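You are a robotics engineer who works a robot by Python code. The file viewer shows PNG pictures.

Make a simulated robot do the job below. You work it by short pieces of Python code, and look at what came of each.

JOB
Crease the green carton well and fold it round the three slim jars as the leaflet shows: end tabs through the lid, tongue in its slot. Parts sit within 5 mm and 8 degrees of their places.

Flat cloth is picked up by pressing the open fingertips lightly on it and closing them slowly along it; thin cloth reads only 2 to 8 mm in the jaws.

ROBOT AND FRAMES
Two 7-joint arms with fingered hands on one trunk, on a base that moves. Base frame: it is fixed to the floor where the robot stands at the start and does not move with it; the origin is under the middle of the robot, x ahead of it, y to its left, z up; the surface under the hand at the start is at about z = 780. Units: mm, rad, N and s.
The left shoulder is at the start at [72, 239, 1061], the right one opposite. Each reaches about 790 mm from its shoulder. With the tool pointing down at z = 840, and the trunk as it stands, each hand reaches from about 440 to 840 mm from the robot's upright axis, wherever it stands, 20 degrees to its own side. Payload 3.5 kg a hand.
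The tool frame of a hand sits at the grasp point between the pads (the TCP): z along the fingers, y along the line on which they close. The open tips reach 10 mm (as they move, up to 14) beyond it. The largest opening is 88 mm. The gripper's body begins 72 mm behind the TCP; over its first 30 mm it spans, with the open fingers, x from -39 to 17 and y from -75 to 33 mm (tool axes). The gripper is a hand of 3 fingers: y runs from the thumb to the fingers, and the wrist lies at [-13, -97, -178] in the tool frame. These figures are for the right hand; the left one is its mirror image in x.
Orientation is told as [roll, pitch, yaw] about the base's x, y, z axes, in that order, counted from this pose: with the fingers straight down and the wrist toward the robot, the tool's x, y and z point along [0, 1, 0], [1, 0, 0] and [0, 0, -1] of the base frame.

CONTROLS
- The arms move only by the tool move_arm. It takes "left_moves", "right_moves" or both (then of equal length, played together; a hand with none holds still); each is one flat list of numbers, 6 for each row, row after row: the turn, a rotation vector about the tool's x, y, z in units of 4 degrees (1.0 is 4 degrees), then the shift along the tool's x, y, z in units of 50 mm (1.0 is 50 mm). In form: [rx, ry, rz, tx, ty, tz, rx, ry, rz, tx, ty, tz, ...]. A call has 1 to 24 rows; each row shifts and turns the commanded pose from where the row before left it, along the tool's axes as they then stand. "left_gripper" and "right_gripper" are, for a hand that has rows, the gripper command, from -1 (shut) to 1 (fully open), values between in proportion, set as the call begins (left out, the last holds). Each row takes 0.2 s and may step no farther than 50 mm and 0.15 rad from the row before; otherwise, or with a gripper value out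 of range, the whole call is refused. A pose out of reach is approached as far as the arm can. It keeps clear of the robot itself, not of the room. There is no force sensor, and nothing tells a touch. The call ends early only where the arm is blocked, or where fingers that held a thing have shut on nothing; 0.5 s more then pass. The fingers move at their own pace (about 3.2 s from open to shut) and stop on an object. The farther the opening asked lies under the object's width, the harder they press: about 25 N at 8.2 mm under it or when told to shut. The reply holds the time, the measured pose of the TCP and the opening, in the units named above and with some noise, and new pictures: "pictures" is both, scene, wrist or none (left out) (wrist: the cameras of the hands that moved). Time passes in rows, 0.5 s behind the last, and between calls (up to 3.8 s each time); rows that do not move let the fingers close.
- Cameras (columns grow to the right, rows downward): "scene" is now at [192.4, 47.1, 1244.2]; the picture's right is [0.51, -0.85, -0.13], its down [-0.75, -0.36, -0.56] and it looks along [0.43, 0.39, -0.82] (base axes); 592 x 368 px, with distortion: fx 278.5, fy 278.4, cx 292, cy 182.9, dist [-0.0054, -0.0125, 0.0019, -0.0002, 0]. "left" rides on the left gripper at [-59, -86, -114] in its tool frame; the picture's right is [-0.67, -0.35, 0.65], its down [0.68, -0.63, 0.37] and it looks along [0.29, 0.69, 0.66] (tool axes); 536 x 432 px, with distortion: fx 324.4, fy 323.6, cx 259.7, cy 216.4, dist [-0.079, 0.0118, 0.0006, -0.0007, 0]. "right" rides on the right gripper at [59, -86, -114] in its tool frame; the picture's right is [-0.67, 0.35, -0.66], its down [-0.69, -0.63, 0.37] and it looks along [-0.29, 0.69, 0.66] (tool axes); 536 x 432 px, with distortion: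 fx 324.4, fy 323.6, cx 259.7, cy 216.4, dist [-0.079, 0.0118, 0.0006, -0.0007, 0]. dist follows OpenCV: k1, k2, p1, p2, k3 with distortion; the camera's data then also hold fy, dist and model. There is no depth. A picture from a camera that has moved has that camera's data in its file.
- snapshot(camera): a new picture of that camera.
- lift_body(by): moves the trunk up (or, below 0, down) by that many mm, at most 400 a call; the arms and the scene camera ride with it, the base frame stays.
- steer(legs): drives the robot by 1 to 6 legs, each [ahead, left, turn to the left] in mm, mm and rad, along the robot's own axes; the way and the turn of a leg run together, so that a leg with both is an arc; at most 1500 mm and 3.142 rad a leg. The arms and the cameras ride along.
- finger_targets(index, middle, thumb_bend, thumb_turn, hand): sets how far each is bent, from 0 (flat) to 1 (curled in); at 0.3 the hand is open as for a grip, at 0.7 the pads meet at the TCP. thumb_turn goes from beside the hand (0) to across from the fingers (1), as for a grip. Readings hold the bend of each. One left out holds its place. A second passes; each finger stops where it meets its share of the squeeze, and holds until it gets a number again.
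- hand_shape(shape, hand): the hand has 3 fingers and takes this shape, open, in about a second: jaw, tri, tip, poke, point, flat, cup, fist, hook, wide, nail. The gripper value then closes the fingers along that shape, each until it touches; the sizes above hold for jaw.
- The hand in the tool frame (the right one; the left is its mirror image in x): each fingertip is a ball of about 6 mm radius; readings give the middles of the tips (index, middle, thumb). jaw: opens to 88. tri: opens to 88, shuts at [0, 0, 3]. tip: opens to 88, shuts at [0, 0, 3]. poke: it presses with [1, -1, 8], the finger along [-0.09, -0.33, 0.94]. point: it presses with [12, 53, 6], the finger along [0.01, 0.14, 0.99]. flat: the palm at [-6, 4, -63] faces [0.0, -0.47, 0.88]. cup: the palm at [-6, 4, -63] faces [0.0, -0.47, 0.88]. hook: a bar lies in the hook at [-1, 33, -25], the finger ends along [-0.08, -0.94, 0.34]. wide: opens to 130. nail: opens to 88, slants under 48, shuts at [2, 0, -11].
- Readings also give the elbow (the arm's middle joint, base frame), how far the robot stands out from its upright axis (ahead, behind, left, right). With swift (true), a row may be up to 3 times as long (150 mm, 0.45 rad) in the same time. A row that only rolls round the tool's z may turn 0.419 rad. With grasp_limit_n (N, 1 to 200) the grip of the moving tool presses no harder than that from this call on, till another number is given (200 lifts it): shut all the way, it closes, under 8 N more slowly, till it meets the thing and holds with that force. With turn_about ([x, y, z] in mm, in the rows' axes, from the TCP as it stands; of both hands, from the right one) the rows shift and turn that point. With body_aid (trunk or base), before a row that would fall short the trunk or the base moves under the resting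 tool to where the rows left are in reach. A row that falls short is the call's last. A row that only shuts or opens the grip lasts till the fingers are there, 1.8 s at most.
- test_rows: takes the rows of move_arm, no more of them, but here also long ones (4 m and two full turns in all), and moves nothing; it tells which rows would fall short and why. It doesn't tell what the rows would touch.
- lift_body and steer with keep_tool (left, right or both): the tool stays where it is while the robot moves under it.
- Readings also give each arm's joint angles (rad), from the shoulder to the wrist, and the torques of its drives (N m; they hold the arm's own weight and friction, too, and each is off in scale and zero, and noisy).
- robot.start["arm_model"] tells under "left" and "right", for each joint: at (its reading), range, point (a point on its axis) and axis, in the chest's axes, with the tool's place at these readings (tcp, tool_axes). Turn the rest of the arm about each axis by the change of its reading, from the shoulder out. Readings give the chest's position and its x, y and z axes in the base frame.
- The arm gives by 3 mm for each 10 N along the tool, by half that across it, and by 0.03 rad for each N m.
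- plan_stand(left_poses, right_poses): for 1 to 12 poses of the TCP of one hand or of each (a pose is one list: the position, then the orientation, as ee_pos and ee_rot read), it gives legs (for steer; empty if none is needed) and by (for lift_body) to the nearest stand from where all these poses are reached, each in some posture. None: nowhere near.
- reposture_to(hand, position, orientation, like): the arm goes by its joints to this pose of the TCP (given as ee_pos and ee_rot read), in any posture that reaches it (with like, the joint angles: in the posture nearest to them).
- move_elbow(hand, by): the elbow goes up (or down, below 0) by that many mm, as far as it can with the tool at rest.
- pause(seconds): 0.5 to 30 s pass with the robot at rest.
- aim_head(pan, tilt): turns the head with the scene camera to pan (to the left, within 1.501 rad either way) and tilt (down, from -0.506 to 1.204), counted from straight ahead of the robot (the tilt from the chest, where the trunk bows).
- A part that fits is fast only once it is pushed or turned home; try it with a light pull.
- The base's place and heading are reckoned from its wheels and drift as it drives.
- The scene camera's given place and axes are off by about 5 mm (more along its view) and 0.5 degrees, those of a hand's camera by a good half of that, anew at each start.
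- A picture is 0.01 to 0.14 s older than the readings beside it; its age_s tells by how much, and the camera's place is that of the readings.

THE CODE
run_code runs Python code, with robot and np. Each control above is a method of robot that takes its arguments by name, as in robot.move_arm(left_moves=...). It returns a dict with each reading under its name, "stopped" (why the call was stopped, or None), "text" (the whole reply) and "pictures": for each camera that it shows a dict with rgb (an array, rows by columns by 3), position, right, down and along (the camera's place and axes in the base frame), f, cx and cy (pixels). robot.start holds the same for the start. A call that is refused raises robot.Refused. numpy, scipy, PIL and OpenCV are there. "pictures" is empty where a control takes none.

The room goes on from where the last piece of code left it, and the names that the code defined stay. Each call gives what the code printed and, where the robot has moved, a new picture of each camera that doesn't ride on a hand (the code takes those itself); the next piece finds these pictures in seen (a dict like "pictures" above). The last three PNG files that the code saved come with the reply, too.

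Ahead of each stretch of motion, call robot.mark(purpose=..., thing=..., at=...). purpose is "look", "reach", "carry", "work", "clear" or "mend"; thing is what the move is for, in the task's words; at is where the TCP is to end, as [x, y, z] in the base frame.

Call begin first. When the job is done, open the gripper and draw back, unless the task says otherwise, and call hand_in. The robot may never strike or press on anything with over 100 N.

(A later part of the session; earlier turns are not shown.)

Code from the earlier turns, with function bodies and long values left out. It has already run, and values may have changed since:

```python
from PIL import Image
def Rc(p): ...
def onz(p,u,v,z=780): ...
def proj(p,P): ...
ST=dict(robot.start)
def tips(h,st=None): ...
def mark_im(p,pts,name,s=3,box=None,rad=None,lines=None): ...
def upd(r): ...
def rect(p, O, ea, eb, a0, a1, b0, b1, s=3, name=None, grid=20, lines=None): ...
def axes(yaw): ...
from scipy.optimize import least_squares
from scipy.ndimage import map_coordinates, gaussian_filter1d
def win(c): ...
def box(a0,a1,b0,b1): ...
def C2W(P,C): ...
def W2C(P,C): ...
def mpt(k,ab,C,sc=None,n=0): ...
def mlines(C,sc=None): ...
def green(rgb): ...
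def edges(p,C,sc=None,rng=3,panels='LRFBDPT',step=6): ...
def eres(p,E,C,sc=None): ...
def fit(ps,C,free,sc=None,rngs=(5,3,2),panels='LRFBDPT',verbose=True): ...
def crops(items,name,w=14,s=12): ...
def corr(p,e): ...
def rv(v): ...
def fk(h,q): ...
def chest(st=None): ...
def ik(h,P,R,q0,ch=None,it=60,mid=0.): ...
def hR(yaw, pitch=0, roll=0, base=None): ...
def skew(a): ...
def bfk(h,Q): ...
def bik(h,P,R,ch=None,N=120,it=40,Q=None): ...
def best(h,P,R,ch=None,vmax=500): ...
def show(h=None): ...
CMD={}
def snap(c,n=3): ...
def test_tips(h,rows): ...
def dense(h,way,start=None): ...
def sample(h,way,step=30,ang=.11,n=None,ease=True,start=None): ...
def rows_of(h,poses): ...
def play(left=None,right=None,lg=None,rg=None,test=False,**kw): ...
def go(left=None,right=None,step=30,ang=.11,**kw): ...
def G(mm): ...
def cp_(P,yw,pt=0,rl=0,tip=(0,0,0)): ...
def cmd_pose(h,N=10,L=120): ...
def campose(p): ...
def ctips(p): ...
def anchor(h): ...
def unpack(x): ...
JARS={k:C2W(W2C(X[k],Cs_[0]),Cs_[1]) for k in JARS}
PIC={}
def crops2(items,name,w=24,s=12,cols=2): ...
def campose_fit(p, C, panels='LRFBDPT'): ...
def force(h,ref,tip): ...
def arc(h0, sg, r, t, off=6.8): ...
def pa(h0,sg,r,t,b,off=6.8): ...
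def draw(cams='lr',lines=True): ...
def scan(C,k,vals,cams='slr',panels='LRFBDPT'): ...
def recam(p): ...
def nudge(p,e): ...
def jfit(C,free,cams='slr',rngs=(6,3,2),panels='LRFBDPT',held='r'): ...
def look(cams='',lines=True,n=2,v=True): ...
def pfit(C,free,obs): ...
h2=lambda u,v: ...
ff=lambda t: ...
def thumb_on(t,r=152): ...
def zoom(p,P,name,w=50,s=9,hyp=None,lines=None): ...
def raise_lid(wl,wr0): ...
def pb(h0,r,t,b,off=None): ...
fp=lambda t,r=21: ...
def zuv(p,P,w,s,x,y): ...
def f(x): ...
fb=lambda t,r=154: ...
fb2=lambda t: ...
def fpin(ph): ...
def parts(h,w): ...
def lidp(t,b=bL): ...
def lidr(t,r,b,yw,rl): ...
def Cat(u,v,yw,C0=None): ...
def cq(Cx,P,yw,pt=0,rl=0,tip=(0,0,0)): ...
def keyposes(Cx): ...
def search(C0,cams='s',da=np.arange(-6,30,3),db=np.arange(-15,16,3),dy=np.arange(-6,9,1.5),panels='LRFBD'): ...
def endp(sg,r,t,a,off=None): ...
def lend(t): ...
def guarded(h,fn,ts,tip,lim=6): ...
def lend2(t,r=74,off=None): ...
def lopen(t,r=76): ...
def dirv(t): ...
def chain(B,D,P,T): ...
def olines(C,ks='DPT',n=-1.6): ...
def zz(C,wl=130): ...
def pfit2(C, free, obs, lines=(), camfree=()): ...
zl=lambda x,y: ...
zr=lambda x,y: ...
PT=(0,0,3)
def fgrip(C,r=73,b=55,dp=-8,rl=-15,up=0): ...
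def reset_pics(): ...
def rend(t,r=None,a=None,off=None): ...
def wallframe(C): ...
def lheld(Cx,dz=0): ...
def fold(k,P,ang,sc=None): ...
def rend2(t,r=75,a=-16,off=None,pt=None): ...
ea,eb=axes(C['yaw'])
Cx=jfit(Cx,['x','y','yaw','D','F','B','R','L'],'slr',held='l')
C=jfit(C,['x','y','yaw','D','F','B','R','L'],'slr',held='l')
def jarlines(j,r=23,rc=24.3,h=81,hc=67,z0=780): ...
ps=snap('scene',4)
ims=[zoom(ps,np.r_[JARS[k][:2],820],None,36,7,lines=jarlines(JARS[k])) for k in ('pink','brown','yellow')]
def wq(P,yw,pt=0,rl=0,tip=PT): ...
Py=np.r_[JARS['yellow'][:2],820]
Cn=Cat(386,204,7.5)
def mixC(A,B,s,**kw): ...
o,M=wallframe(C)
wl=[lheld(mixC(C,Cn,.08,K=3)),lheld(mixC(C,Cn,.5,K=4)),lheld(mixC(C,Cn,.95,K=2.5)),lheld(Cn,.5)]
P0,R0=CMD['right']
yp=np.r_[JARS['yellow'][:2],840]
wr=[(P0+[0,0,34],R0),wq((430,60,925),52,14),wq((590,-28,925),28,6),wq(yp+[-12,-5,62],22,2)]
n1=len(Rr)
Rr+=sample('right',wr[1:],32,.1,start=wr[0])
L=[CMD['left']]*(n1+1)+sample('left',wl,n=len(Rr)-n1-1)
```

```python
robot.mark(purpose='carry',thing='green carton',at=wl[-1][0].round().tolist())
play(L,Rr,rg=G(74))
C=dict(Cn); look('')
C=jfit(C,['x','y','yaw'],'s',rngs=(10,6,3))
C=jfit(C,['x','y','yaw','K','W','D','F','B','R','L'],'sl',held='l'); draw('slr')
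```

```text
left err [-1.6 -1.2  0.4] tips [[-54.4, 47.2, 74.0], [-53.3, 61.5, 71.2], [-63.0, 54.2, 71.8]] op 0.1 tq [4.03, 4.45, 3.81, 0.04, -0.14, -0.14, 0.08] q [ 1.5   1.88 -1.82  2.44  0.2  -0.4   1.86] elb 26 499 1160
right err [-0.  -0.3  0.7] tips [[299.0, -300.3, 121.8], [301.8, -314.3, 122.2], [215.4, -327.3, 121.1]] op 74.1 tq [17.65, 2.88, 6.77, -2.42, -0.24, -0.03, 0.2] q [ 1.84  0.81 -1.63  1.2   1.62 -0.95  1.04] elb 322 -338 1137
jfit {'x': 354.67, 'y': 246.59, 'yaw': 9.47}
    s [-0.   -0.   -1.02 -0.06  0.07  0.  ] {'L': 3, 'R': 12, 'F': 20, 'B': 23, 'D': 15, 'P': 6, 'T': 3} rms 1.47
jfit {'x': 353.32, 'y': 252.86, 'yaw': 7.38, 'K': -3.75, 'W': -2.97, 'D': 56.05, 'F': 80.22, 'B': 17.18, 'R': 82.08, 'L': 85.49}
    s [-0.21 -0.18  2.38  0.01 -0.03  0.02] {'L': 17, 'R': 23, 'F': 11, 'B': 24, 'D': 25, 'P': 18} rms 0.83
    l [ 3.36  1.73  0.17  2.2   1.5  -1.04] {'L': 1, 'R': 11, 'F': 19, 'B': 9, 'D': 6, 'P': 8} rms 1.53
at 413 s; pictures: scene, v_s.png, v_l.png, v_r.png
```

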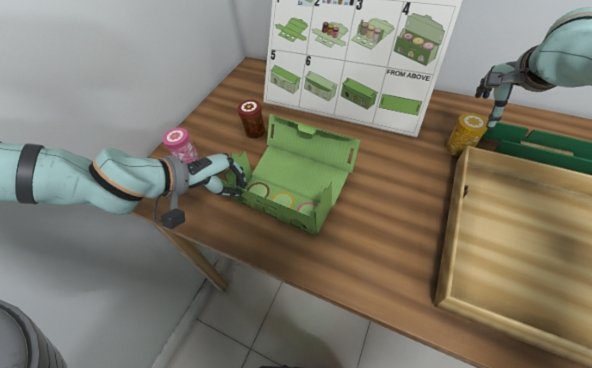

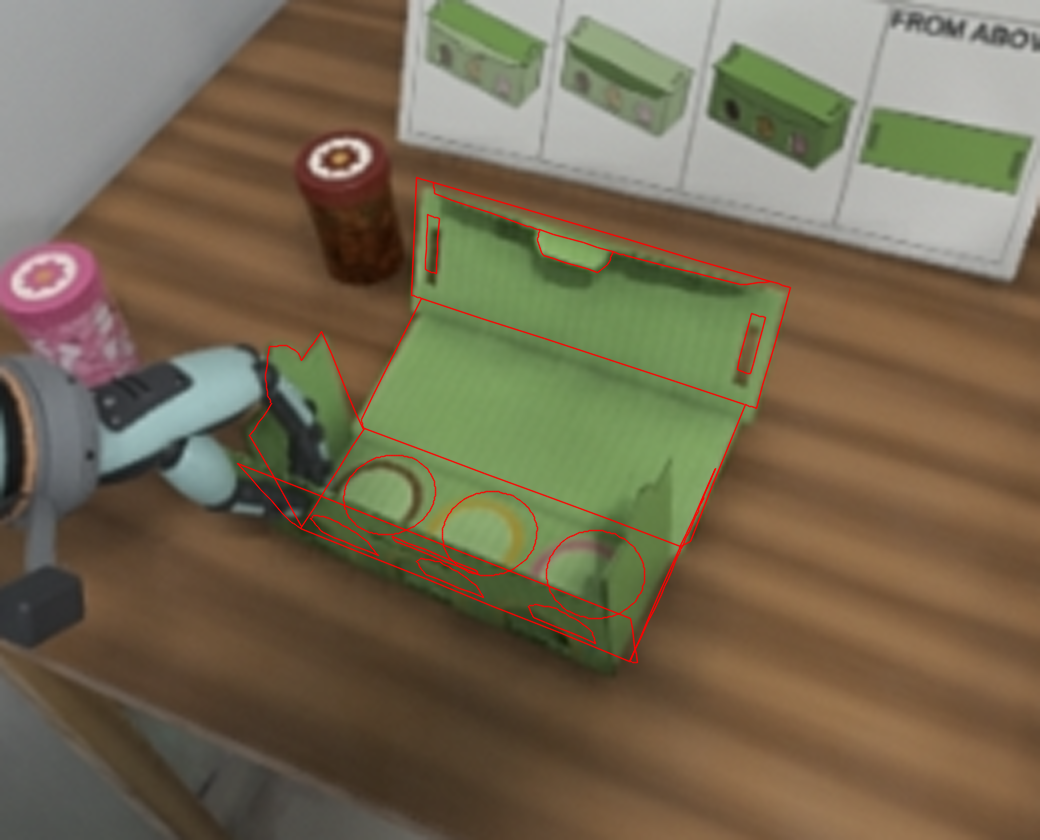

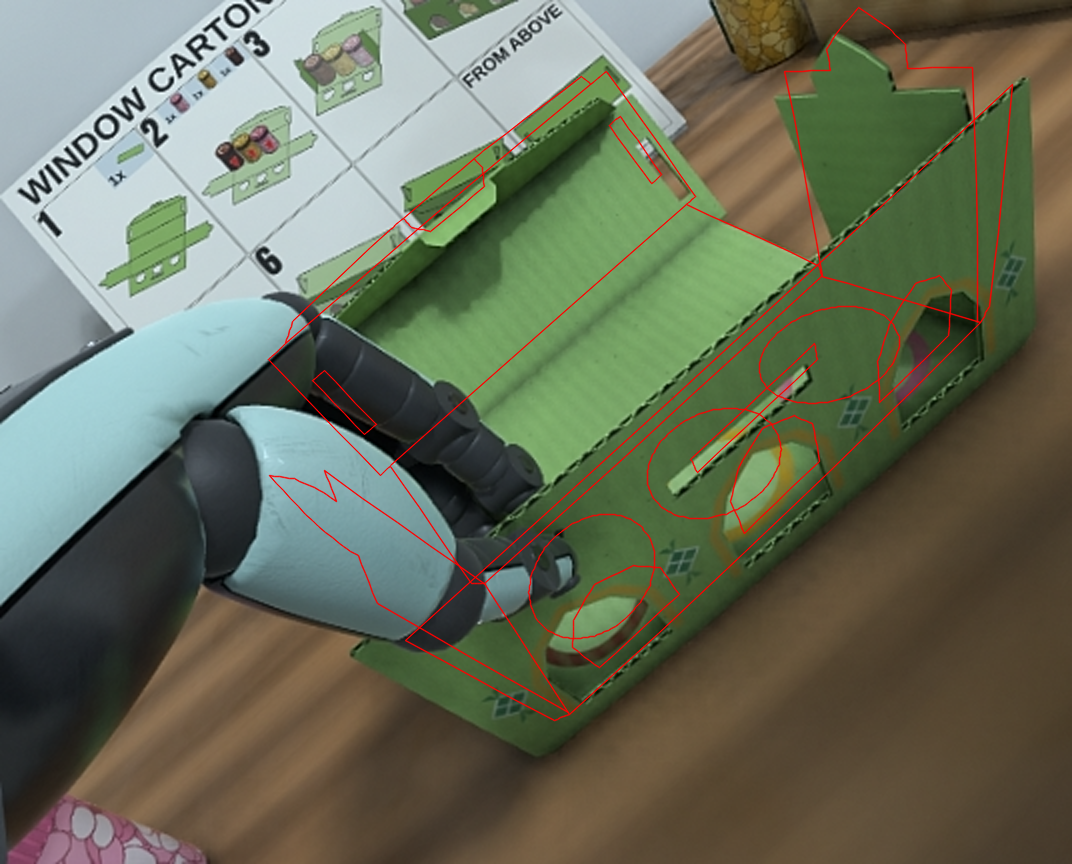

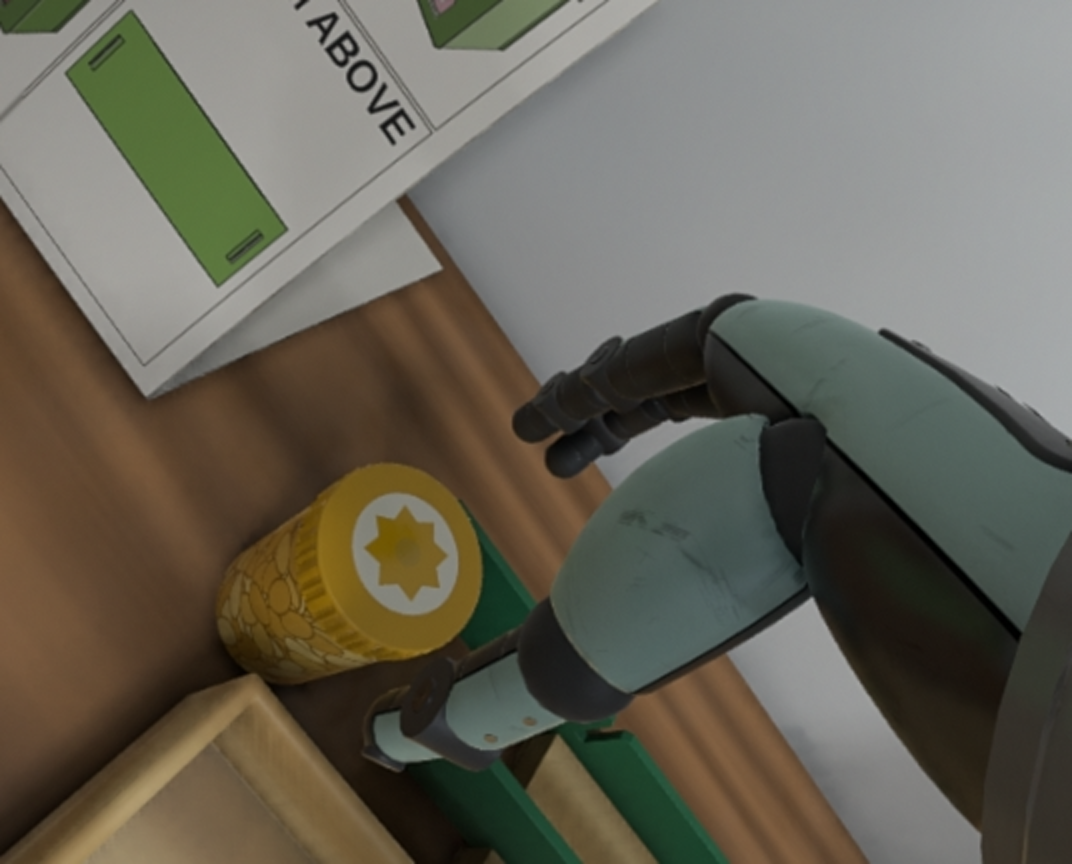

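```python
reset_pics(); pl,pr,ps=PIC['l'],recam(PIC['r']),PIC['s']
obs=[(pl,'F',(-128.7,-103.3),0,h2(1024,77)),(pl,'F',(-128.7,103.3),0,h2(349,654)),(pl,'F',(-44,103.3),-1.6,h2(540,756)),(pl,'F',(-104.5,-23),-1.6,h2(807,366)),(pl,'R',(-2.8,-207),0,h2(835,37)),(pl,'R',(32.7,-188),0,h2(776,98)),(pl,'R',(-38.3,-188),0,h2(963,93)),(pl,'D',(201.2,-110),0,h2(630,98)),(pl,'D',(123.3,-110),0,h2(725,214))]
C=pfit2(dict(Cn,F=86),['x','y','yaw','K','F','R','B'],obs,(),(pl,))
C=jfit(C,['x','y','yaw','K','W','D','F','B','R','L'],'sl',held='l'); draw('sl')
print(onz(pr,*h2(405,553),861),JARS['yellow'])
mark_im(pr,[],'v_r.png',2,lines=jarlines(JARS['yellow'],26,27.5))
```

```text
pfit2 {'x': 339.74, 'y': 252.53, 'yaw': 4.72, 'K': -1.04, 'F': 83.28, 'R': 91.13, 'B': 10.49} [-0.4  1.   1.1  0.1 -0.9  0.9  0.4 -0.6 -0.6 -1.2 -0.7 -0.6 -0.1  0.3  0.5 -0.9  1.2  0.9] [ 0.   0.  -0.7]
jfit {'x': 340.03, 'y': 252.76, 'yaw': 5.15, 'K': 0.16, 'W': -0.26, 'D': 52.43, 'F': 82.35, 'B': 12.18, 'R': 91.5, 'L': 91.13}
    s [-0.2   0.06  0.08  0.    0.01 -0.  ] {'L': 17, 'R': 5, 'F': 25, 'B': 23, 'D': 32, 'P': 18} rms 0.30
    l [ 2.35 -0.34 -1.62  0.02  0.03  0.21] {'L': 2, 'R': 13, 'F': 49, 'B': 8, 'D': 19, 'P': 2} rms 0.67
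[662.38 -16.27 861.  ] [662.36 -17.31 860.99]
at 413 s; pictures: v_s.png, v_l.png, v_r.png
```

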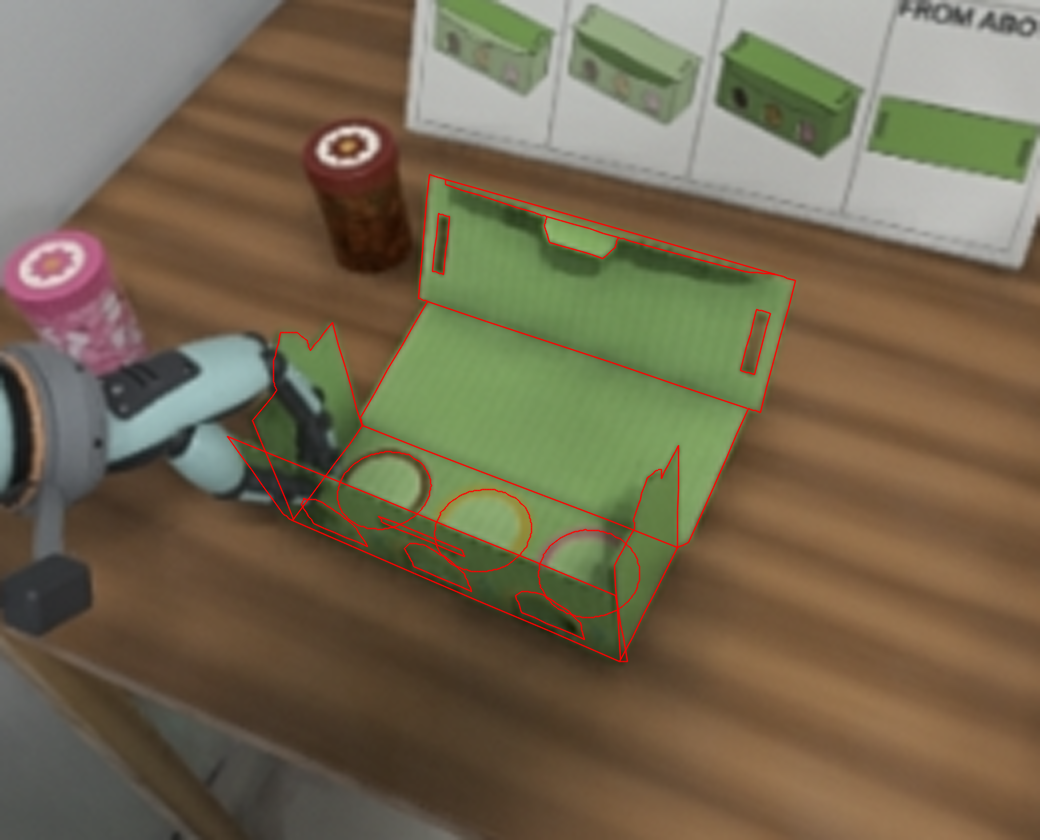

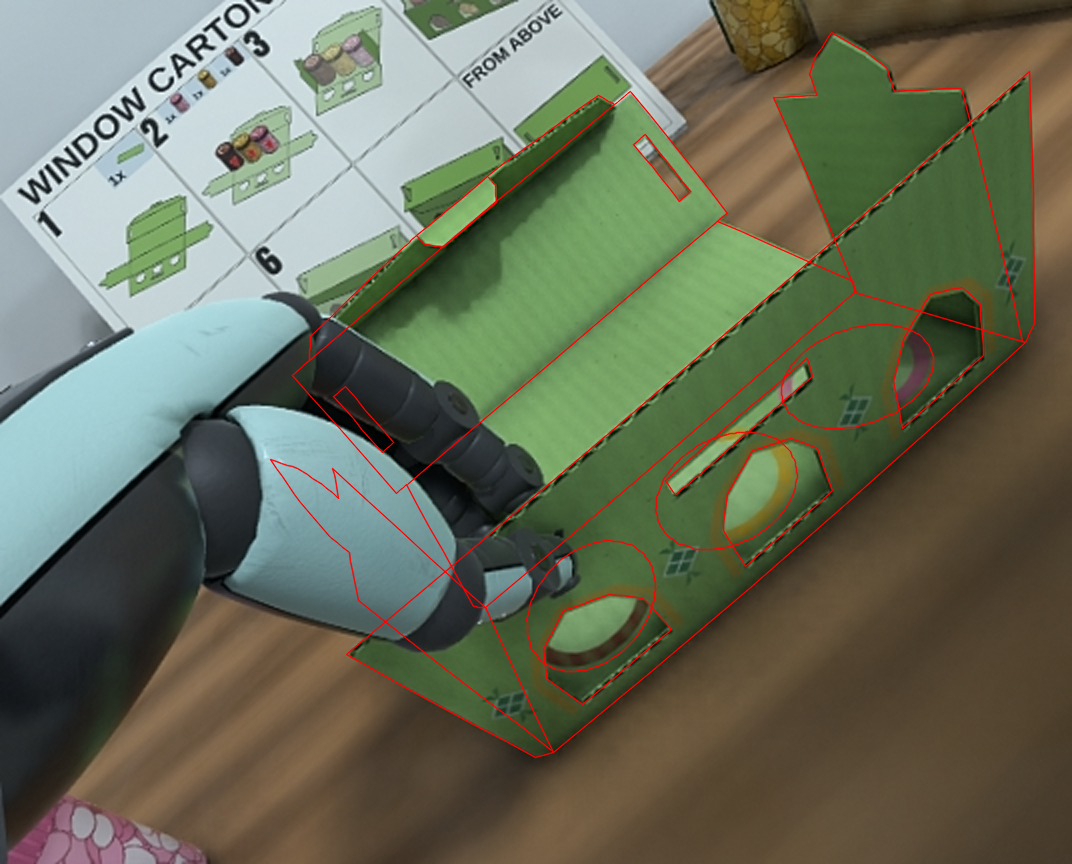

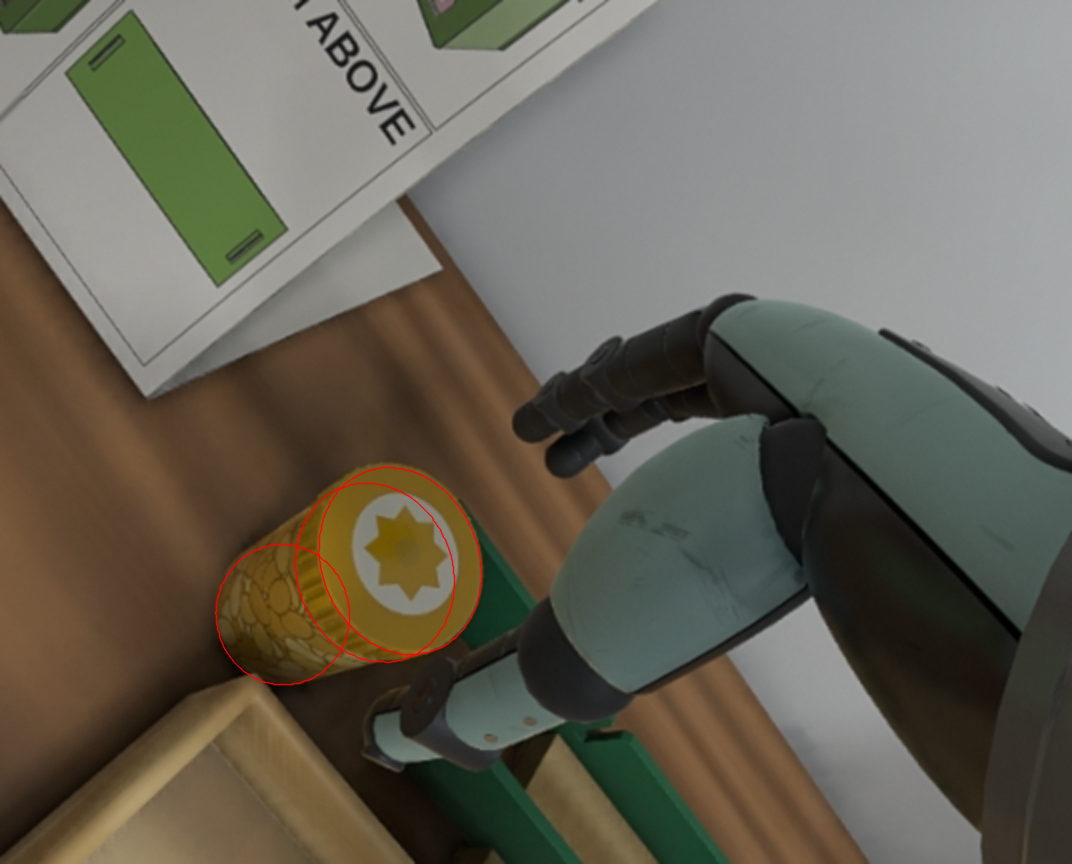

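```python
C.update(K=0,W=0)
print('board end',onz(pr,*h2(460,498),830))
JARS['yellow'][:2]=(662.4,-16.6)
GR=np.array([-1,0,3.]); GL=np.array([1,0,3.])
P0,R0=CMD['left']; ea,eb=axes(C['yaw'])
pk=np.r_[JARS['pink'][:2],853.5]; yp=np.r_[JARS['yellow'][:2],853.5]
wl=[(P0-ea*8+[0,0,22],R0),(P0-ea*10+eb*8+[0,0,60],R0),wq((305,420,920),18,6,-6,GL),wq(pk+[-6,-10,48],28,0,0,GL)]
wr=[wq(yp+[-1,0,22],24,0,0,GR),wq(yp,24,0,0,GR)]
L=sample('left',wl,24,.1); Rr=sample('right',wr,12)
if play(L,Rr,test=True):
    robot.mark(purpose='clear',thing='front wall of the green carton',at=wl[1][0].round().tolist())
    play([(P0-ea*i*.7,R0) for i in (1,2,3,4)],lg=G(74))
    robot.mark(purpose='reach',thing='pink jar and yellow jar',at=wl[-1][0].round().tolist())
    play(sample('left',wl,24,.1),Rr)
    look('')
    C=scan(C,'F',np.arange(55,80,1.),'s','F'); C=jfit(C,['x','y','yaw','K','D','F','B','R','L'],'s'); draw('s')
    mark_im(recam(PIC['l']),[],'v_l.png',2,lines=jarlines(JARS['pink'],26,27.5)); mark_im(recam(PIC['r']),[],'v_r.png',2,lines=jarlines(JARS['yellow'],26,27.5))
```

```text
board end [720.84 -13.14 830.  ]
13 rows: ['every row is in reach']
left err [ 0.3 -0.2 -1.3] tips [[47.9, 273.1, 117.9], [42.4, 285.2, 117.0], [-33.6, 244.3, 119.8]] op 74.4 tq [6.31, 5.34, 5.73, -1.43, -0.14, 0.07, 0.07] q [ 1.5   1.89 -1.5   1.97  1.47 -0.92  1.19] elb 27 498 1172
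right err [-1.1  0.7 -0.5] tips [[334.3, -276.2, 70.7], [338.1, -289.9, 71.2], [253.0, -309.5, 73.0]] op 74.1 tq [18.27, 4.03, 6.02, -1.5, -0.23, 0.11, 0.18] q [ 1.75  0.7  -1.61  1.04  1.63 -0.9   0.91] elb 327 -314 1102
scan F 72.0 52 0
jfit {'x': 341.61, 'y': 253.18, 'yaw': 4.79, 'K': 10.83, 'D': 54.65, 'F': 54.63, 'B': -0.86, 'R': 87.96, 'L': 92.48}
    s [ 0.    0.   -0.14 -0.02  0.   -0.  ] {'L': 18, 'R': 6, 'F': 82, 'B': 24, 'D': 26, 'P': 3} rms 0.37
at 419 s; pictures: scene, v_s.png, v_l.png, v_r.png
```

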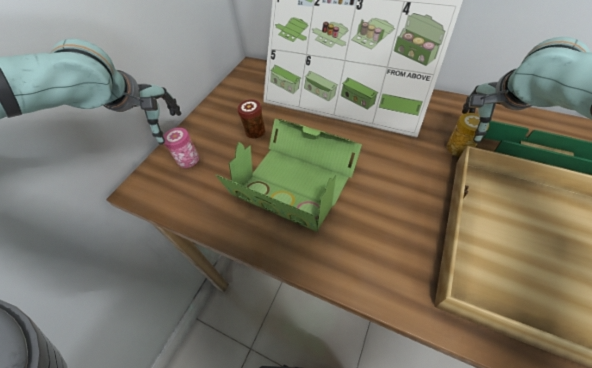

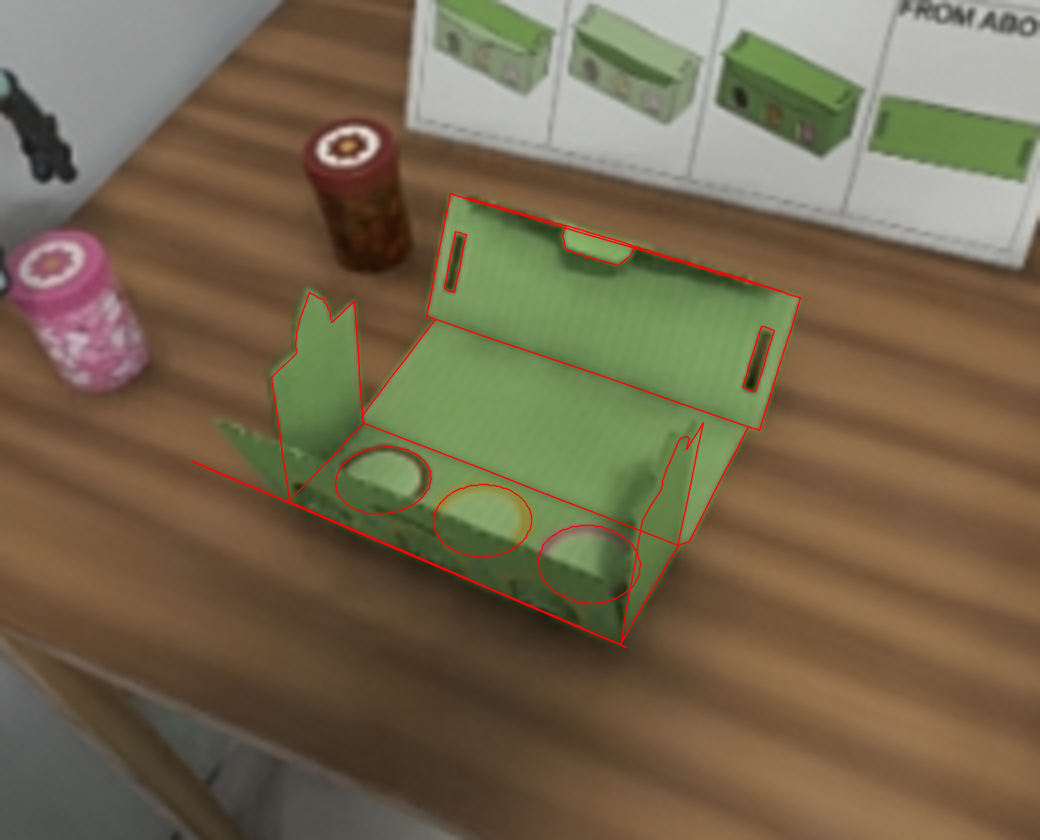

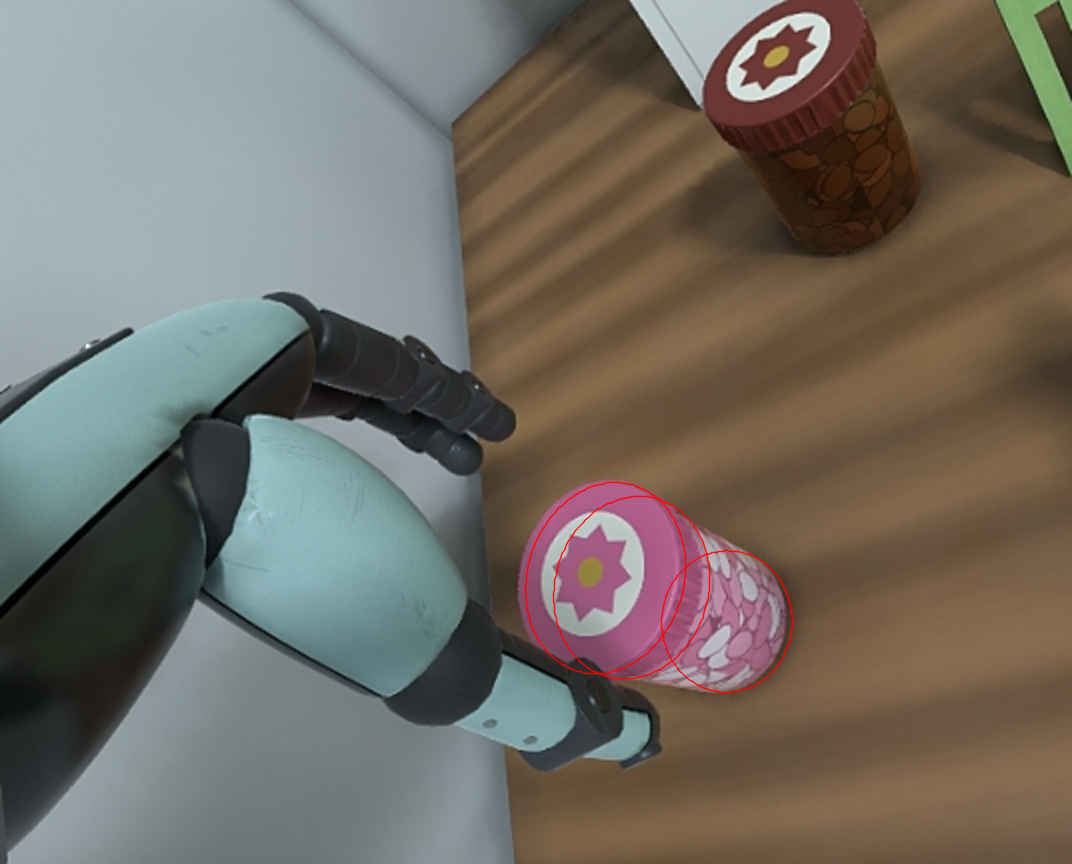

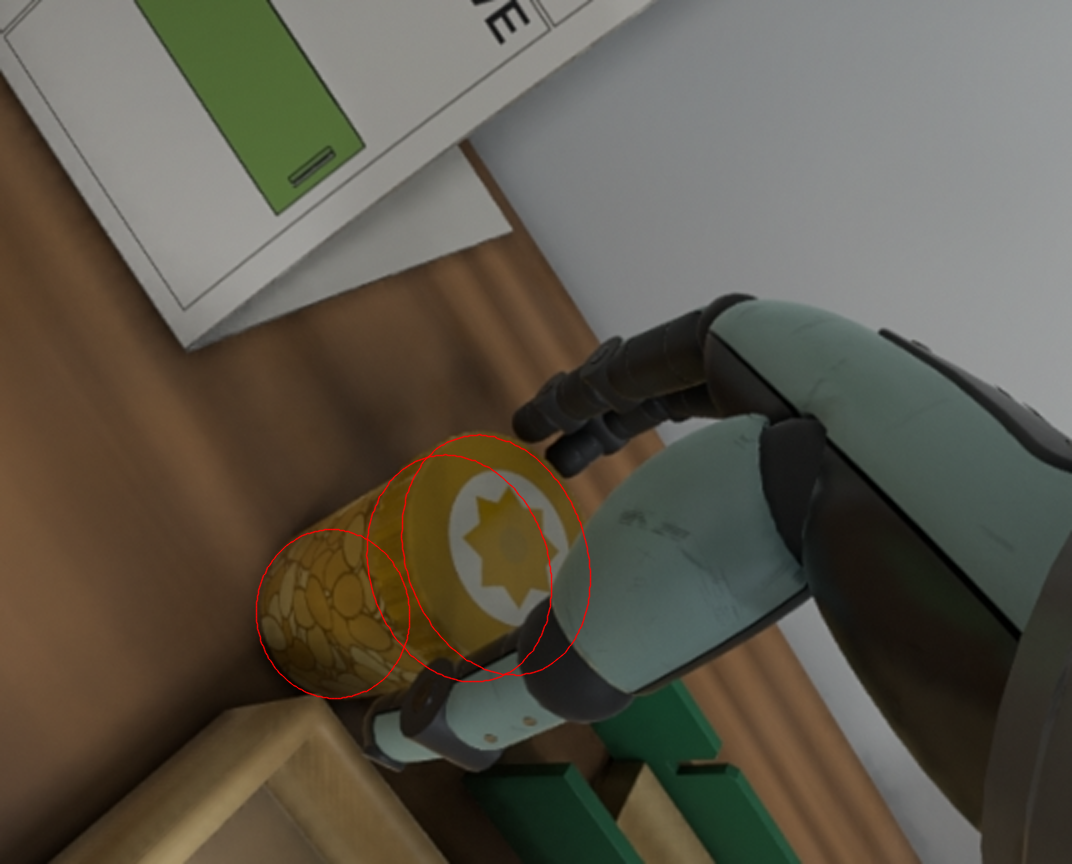

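```python
C=jfit(dict(C,F=67,R=91.5,K=12,B=0),['x','y','yaw','K','D','F','R','L'],'s')
pl=recam(PIC['l'])
a=onz(pl,*h2(590,571),861); b=onz(pl,*h2(777,56),861); print(a,JARS['pink'],b,JARS['brown'])
JARS['pink'][:2]=(a[:2]+JARS['pink'][:2])/2
pk=np.r_[JARS['pink'][:2],854]
robot.mark(purpose='reach',thing='pink jar and yellow jar',at=pk.round().tolist())
go([wq(pk+[0,0,20],28,0,0,GL),wq(pk,28,0,0,GL)],step=14)
play([CMD['left']],[CMD['right']],lg=-1,rg=-1,grasp_limit_n=18)
look('lr',lines=False); print(ST['left_fingertips'],ST['right_fingertips'])
REF={h:np.array(ST[h+'_joint torques']) for h in ('left','right')}
```

```text
jfit {'x': 338.34, 'y': 252.5, 'yaw': 4.72, 'K': 13.12, 'D': 53.12, 'F': 67.6, 'R': 75.48, 'L': 91.96}
    s [-0.   -0.   -0.08 -0.01  0.01 -0.  ] {'L': 24, 'R': 32, 'F': 31, 'B': 23, 'D': 25, 'P': 2} rms 0.43
[329.17 526.57 861.  ] [327.95 523.75 860.99] [489.73 438.31 861.  ] [486.09 436.88 860.99]
left err [ 0.1 -1.8 -1.3] tips [[44.6, 277.3, 70.9], [38.1, 290.0, 70.5], [-14.8, 257.8, 71.3]] op 48.0 tq [6.76, 4.75, 5.54, -1.36, -0.18, 0.1, 0.1] q [ 1.5   1.82 -1.65  1.89  1.31 -0.77  1.23] elb 44 498 1158
right err [-1.2  0.8 -0.7] tips [[325.4, -278.3, 70.6], [330.5, -292.2, 71.9], [269.0, -303.5, 71.8]] op 46.4 tq [18.79, 4.4, 6.57, -1.87, -0.19, 0.14, 0.29] q [ 1.75  0.7  -1.61  1.03  1.63 -0.9   0.9 ] elb 328 -313 1104
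[[-5.4, 31.8, 3.1], [8.8, 30.8, 3.6], [-0.1, -30.5, 3.1]] [[5.5, 29.5, 3.6], [-9.3, 29.8, 2.4], [0.0, -32.0, 2.5]]
at 422 s; pictures: scene, v_l.png, v_r.png
```

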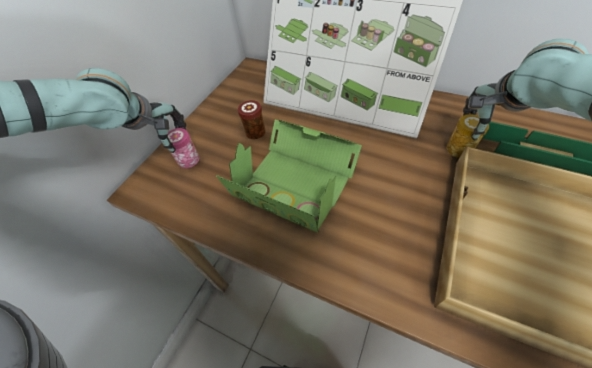

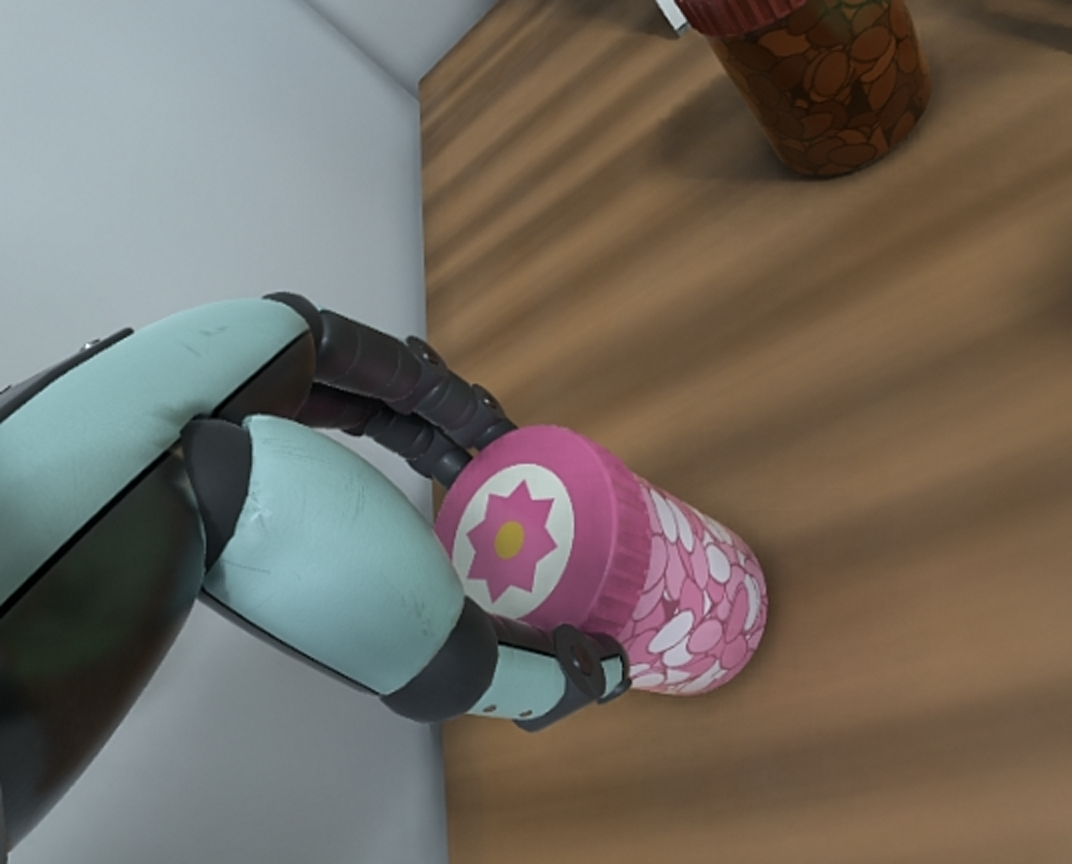

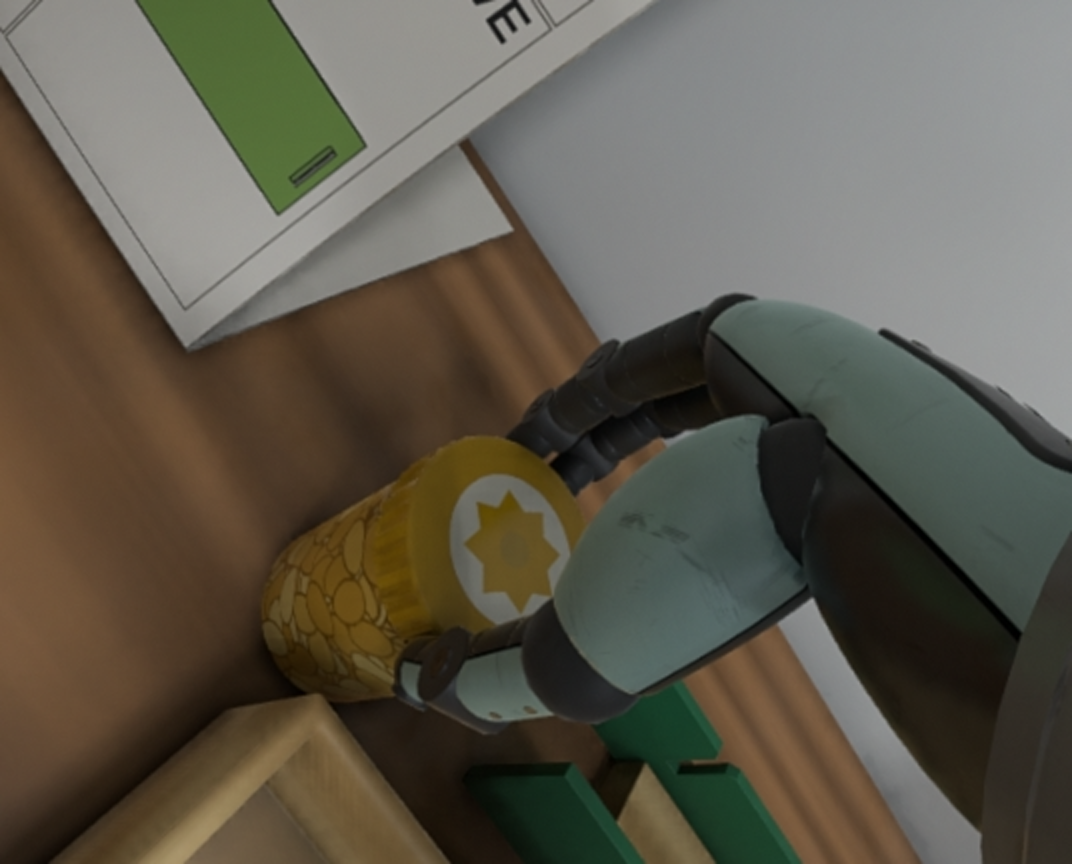

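```python
C['R']=91.5
P0,R0=CMD['left']; P1,R1=CMD['right']
wl=[(P0+[0,0,30],R0),cq(C,(10,225,170),18,0,0,GL),cq(C,(6,150,208),10,0,0,GL),cq(C,(4,50,208),0,0,0,GL),cq(C,(4,-30,180),-6,0,0,GL),cq(C,(4,-53,145),-8,0,0,GL),cq(C,(3,-56,112),-8,0,0,GL)]
wr=[(P1+[0,0,50],R1),wq((630,-15,925),27,0,0,GR),cq(C,(40,-215,190),38,0,0,GR)]
if go(wl,wr,step=26,test=True):
    robot.mark(purpose='carry',thing='pink jar',at=wl[-1][0].round().tolist())
    go(wl,wr,step=26); look('')
    C=jfit(C,['x','y','yaw','K','D','F','R','L'],'sl',held=''); draw('slr')
```

```text
19 rows: ['every row is in reach']
left err [-2.4 -0.6 -1.3] tips [[31.2, -67.4, 110.5], [32.6, -52.1, 109.8], [-28.9, -54.9, 110.4]] op 46.6 tq [9.59, 3.53, 5.58, -0.69, -0.38, -0.04, 0.06] q [ 1.69  1.32 -1.48  2.38  1.31 -1.33  1.75] elb 186 441 1143
right err [-1.2  0.3 -0.4] tips [[58.4, -191.7, 189.9], [67.5, -203.0, 190.3], [12.9, -233.2, 190.0]] op 45.8 tq [12.66, 2.09, 7.39, -3.27, -0.31, -0.02, 0.15] q [ 2.13  0.96 -1.6   2.1   1.59 -1.17  1.56] elb 289 -358 1221
jfit {'x': 339.1, 'y': 251.99, 'yaw': 5.09, 'K': 12.34, 'D': 61.41, 'F': 68.33, 'R': 91.14, 'L': 91.78}
    s [ 0.02  0.1  -0.29 -0.    0.   -0.01] {'L': 5, 'R': 8, 'F': 36, 'B': 14, 'D': 14, 'P': 5} rms 0.54
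    l [-0.09 -0.62 -0.49 -0.19  0.44  0.44] {'L': 16, 'F': 19, 'B': 19, 'D': 20, 'P': 2} rms 0.40
at 427 s; pictures: scene, v_s.png, v_l.png, v_r.png
```

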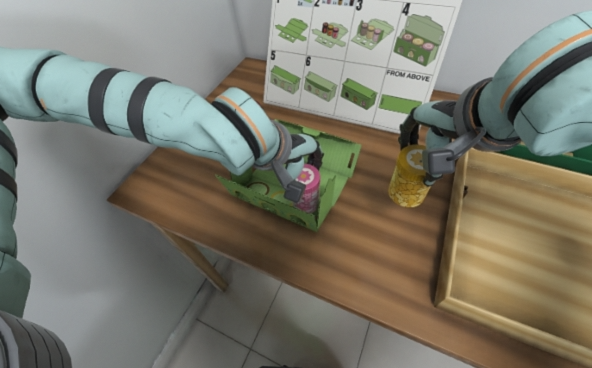

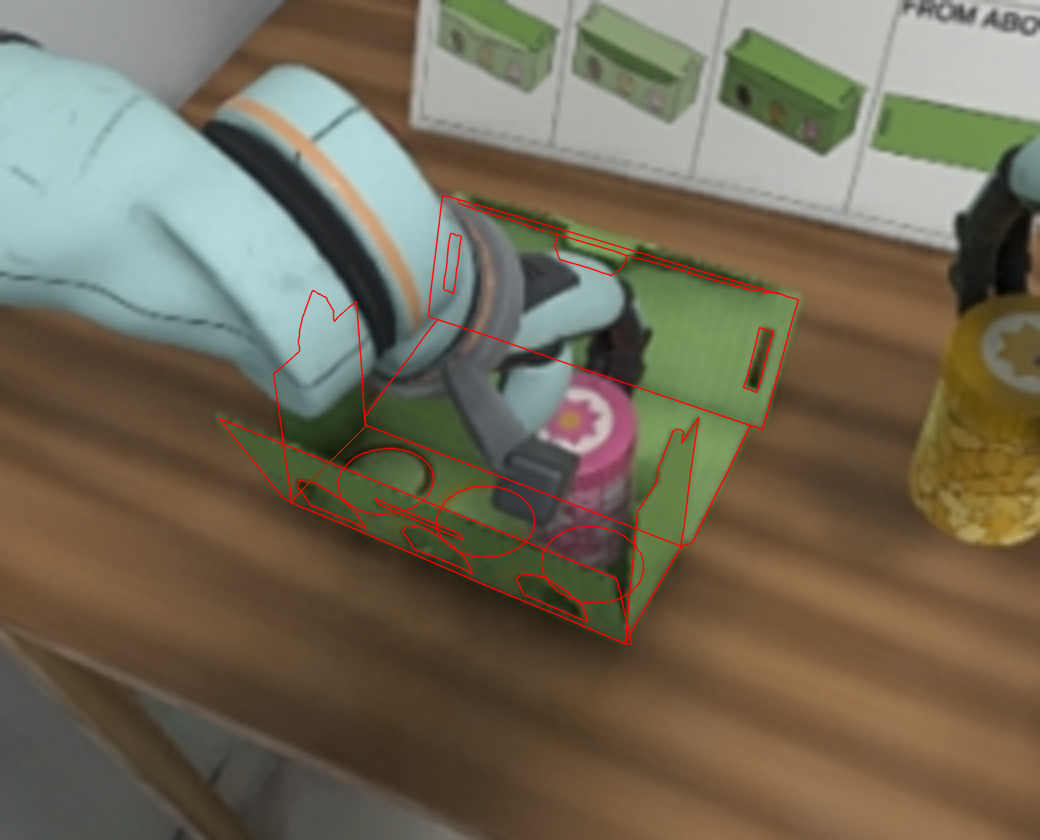

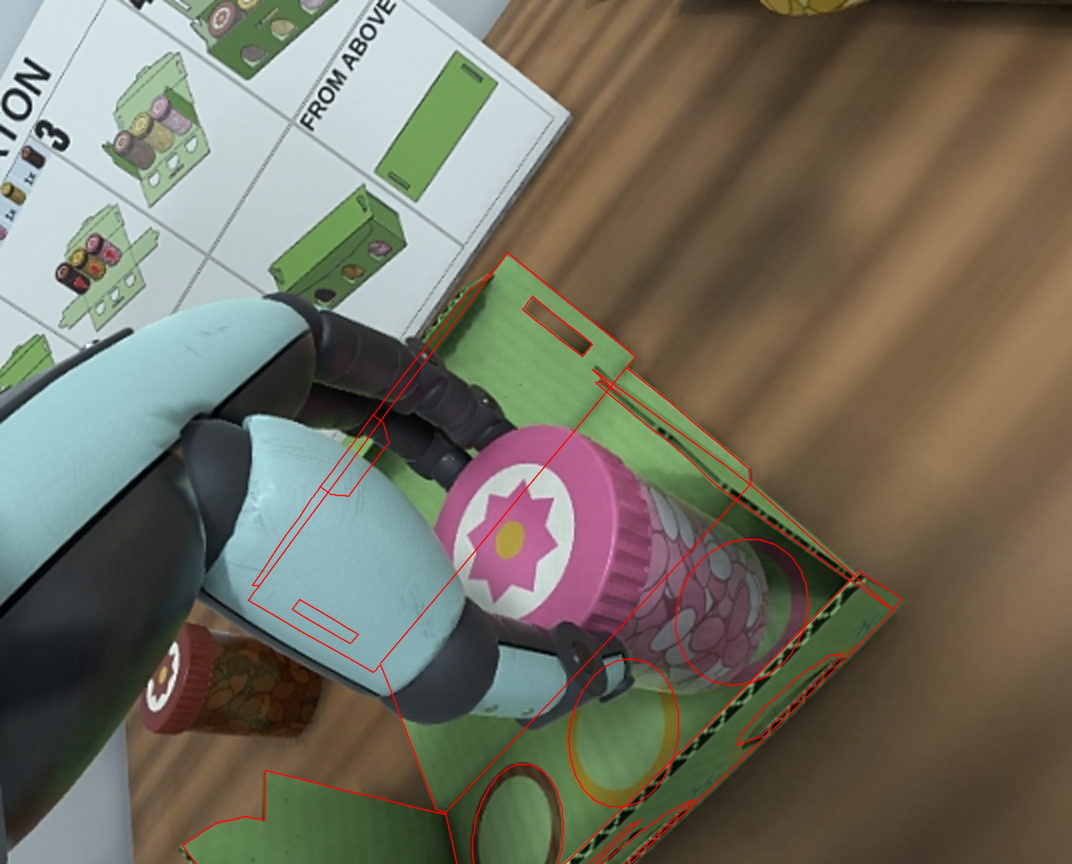

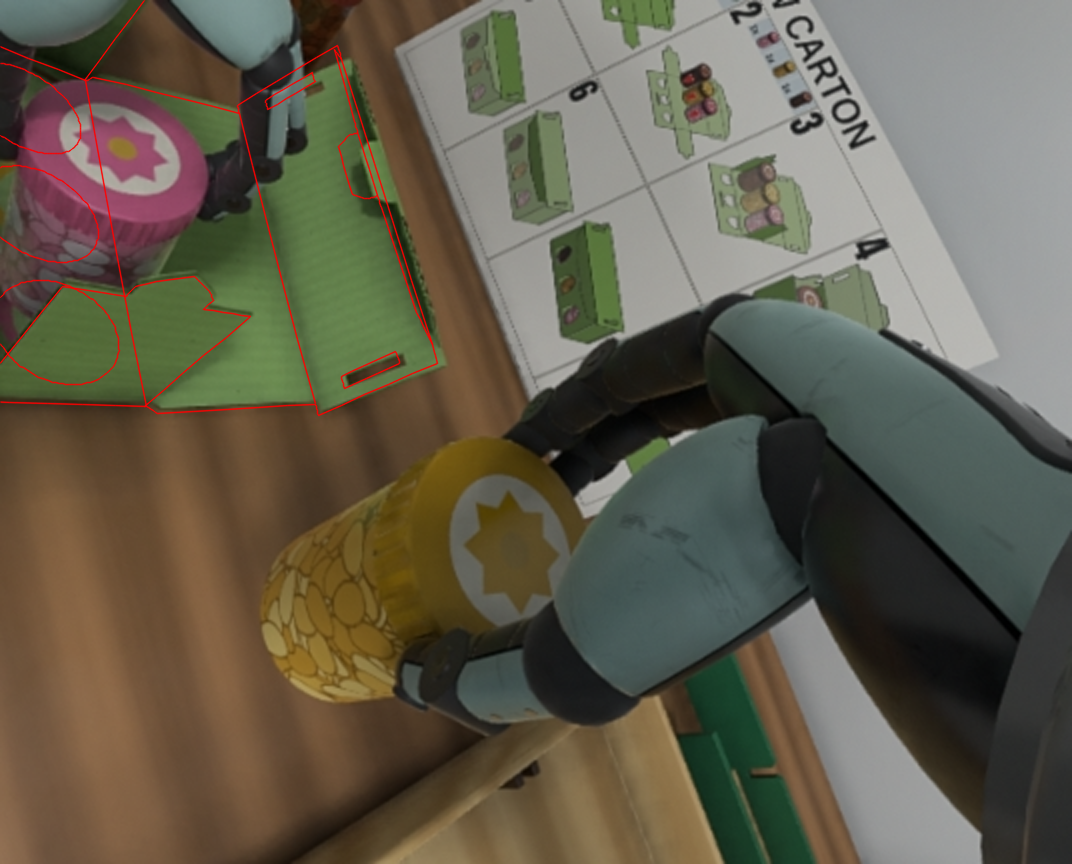

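```python
reset_pics(); C=jfit(dict(C,D=53),['x','y','yaw','K','F','R','L'],'slr',held='',rngs=(4,3,2))
def capc(p,P,r=9):
    # centre of the white disc on a cap, found on the plane of the cap
    s=4; g=np.arange(-22,22,1/s); X,Y=np.meshgrid(g,g); uv=proj(p,np.c_[P[0]+X.ravel(),P[1]+Y.ravel(),np.full(X.size,P[2])])
    im=np.stack([map_coordinates(p['rgb'][...,i].astype(float),[uv[:,1],uv[:,0]],order=1) for i in range(3)],1).reshape(len(g),len(g),3)
    return im
def jarfit(P0,cent,circ):
    th=np.linspace(0,2*np.pi,181)
    def geo(x):
        R=rv([np.radians(x[3]),np.radians(x[4]),0]); return (lambda r,z:x[:3]+np.c_[r*np.cos(th),r*np.sin(th),np.full(181,z)]@R.T),x[:3]+R@[0,0,81]
    def f(x):
        c,t=geo(x); r=[]
        for p,uv in cent: r+=list(proj(p,t)[0]-uv)
        for p,rad,z,uvs in circ:
            q=proj(p,c(rad,z))
            for uv in uvs:
                j=min(np.argmin(np.linalg.norm(q-uv,axis=1)),179); d=q[j+1]-q[j]; d/=np.linalg.norm(d); e=uv-q[j]; r.append(e[1]*d[0]-e[0]*d[1])
        return np.r_[r,x[3:]*.2,(x[:3]-P0)*.05]
    s=least_squares(f,np.r_[P0,0,0],diff_step=1e-5,x_scale=1.); c,t=geo(s.x)
    print('jar foot',W2C(s.x[:3],C).round(1),'top',W2C(t,C).round(1),'res',s.fun[:-5].round(1)); return s.x[:3],t
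def sc(x,y):
    u,v=proj(PIC['s'],C2W((50,0,30),C))[0].astype(int); u=int(np.clip(u,130,592-130)); v=int(np.clip(v,105,368-105)); return np.array([u-130+x/4-.375,v-105+y/4-.375])
pl,pr=PIC['l'],PIC['r']
ft,tp=jarfit(C2W((3,-56,38),C),[(pl,h2(509,540)),(pr,h2(122,148))],[(pl,26,0,[h2(768,610),h2(750,665),h2(700,694),h2(752,556)]),(pl,27.5,81,[h2(540,425),h2(470,462),h2(617,520),h2(595,600)]),(pr,27.5,81,[h2(207,170),h2(150,93),h2(100,212),h2(30,155)])])
print(W2C(CMD['left'][0]+CMD['left'][1]@GL,C))
print(force('left',REF['left'],GL))
```

```text
jfit {'x': 339.85, 'y': 252.77, 'yaw': 4.99, 'K': 12.3, 'F': 68.22, 'R': 90.37, 'L': 91.67}
    s [ 0.18  0.14 -0.3   0.   -0.01 -0.01] {'L': 6, 'R': 8, 'F': 37, 'B': 14, 'D': 15, 'P': 20, 'T': 2} rms 0.33
    l [-0.34  0.06 -0.8  -0.11  0.24  0.31] {'L': 16, 'R': 2, 'F': 19, 'B': 19, 'D': 20, 'P': 2} rms 0.50
    r [-0.74 -1.24  0.31 -0.25  0.01  0.12] {'L': 7, 'R': 6, 'B': 20, 'D': 25, 'P': 17} rms 0.41
jar foot [ -1.2 -56.2  39.8] top [ -0.9 -56.9 120.7] res [ 0.   0.  -0.9  0.2  0.2  0.7 -0.8  0.1 -0.4 -1.   0.9  0.1  0.5  2.5  0.1 -0.2]
[  1.2  -56.14 112.  ]
[ 0.39 -0.77 -2.65]
at 427 s; pictures: none, as the robot has not moved
```

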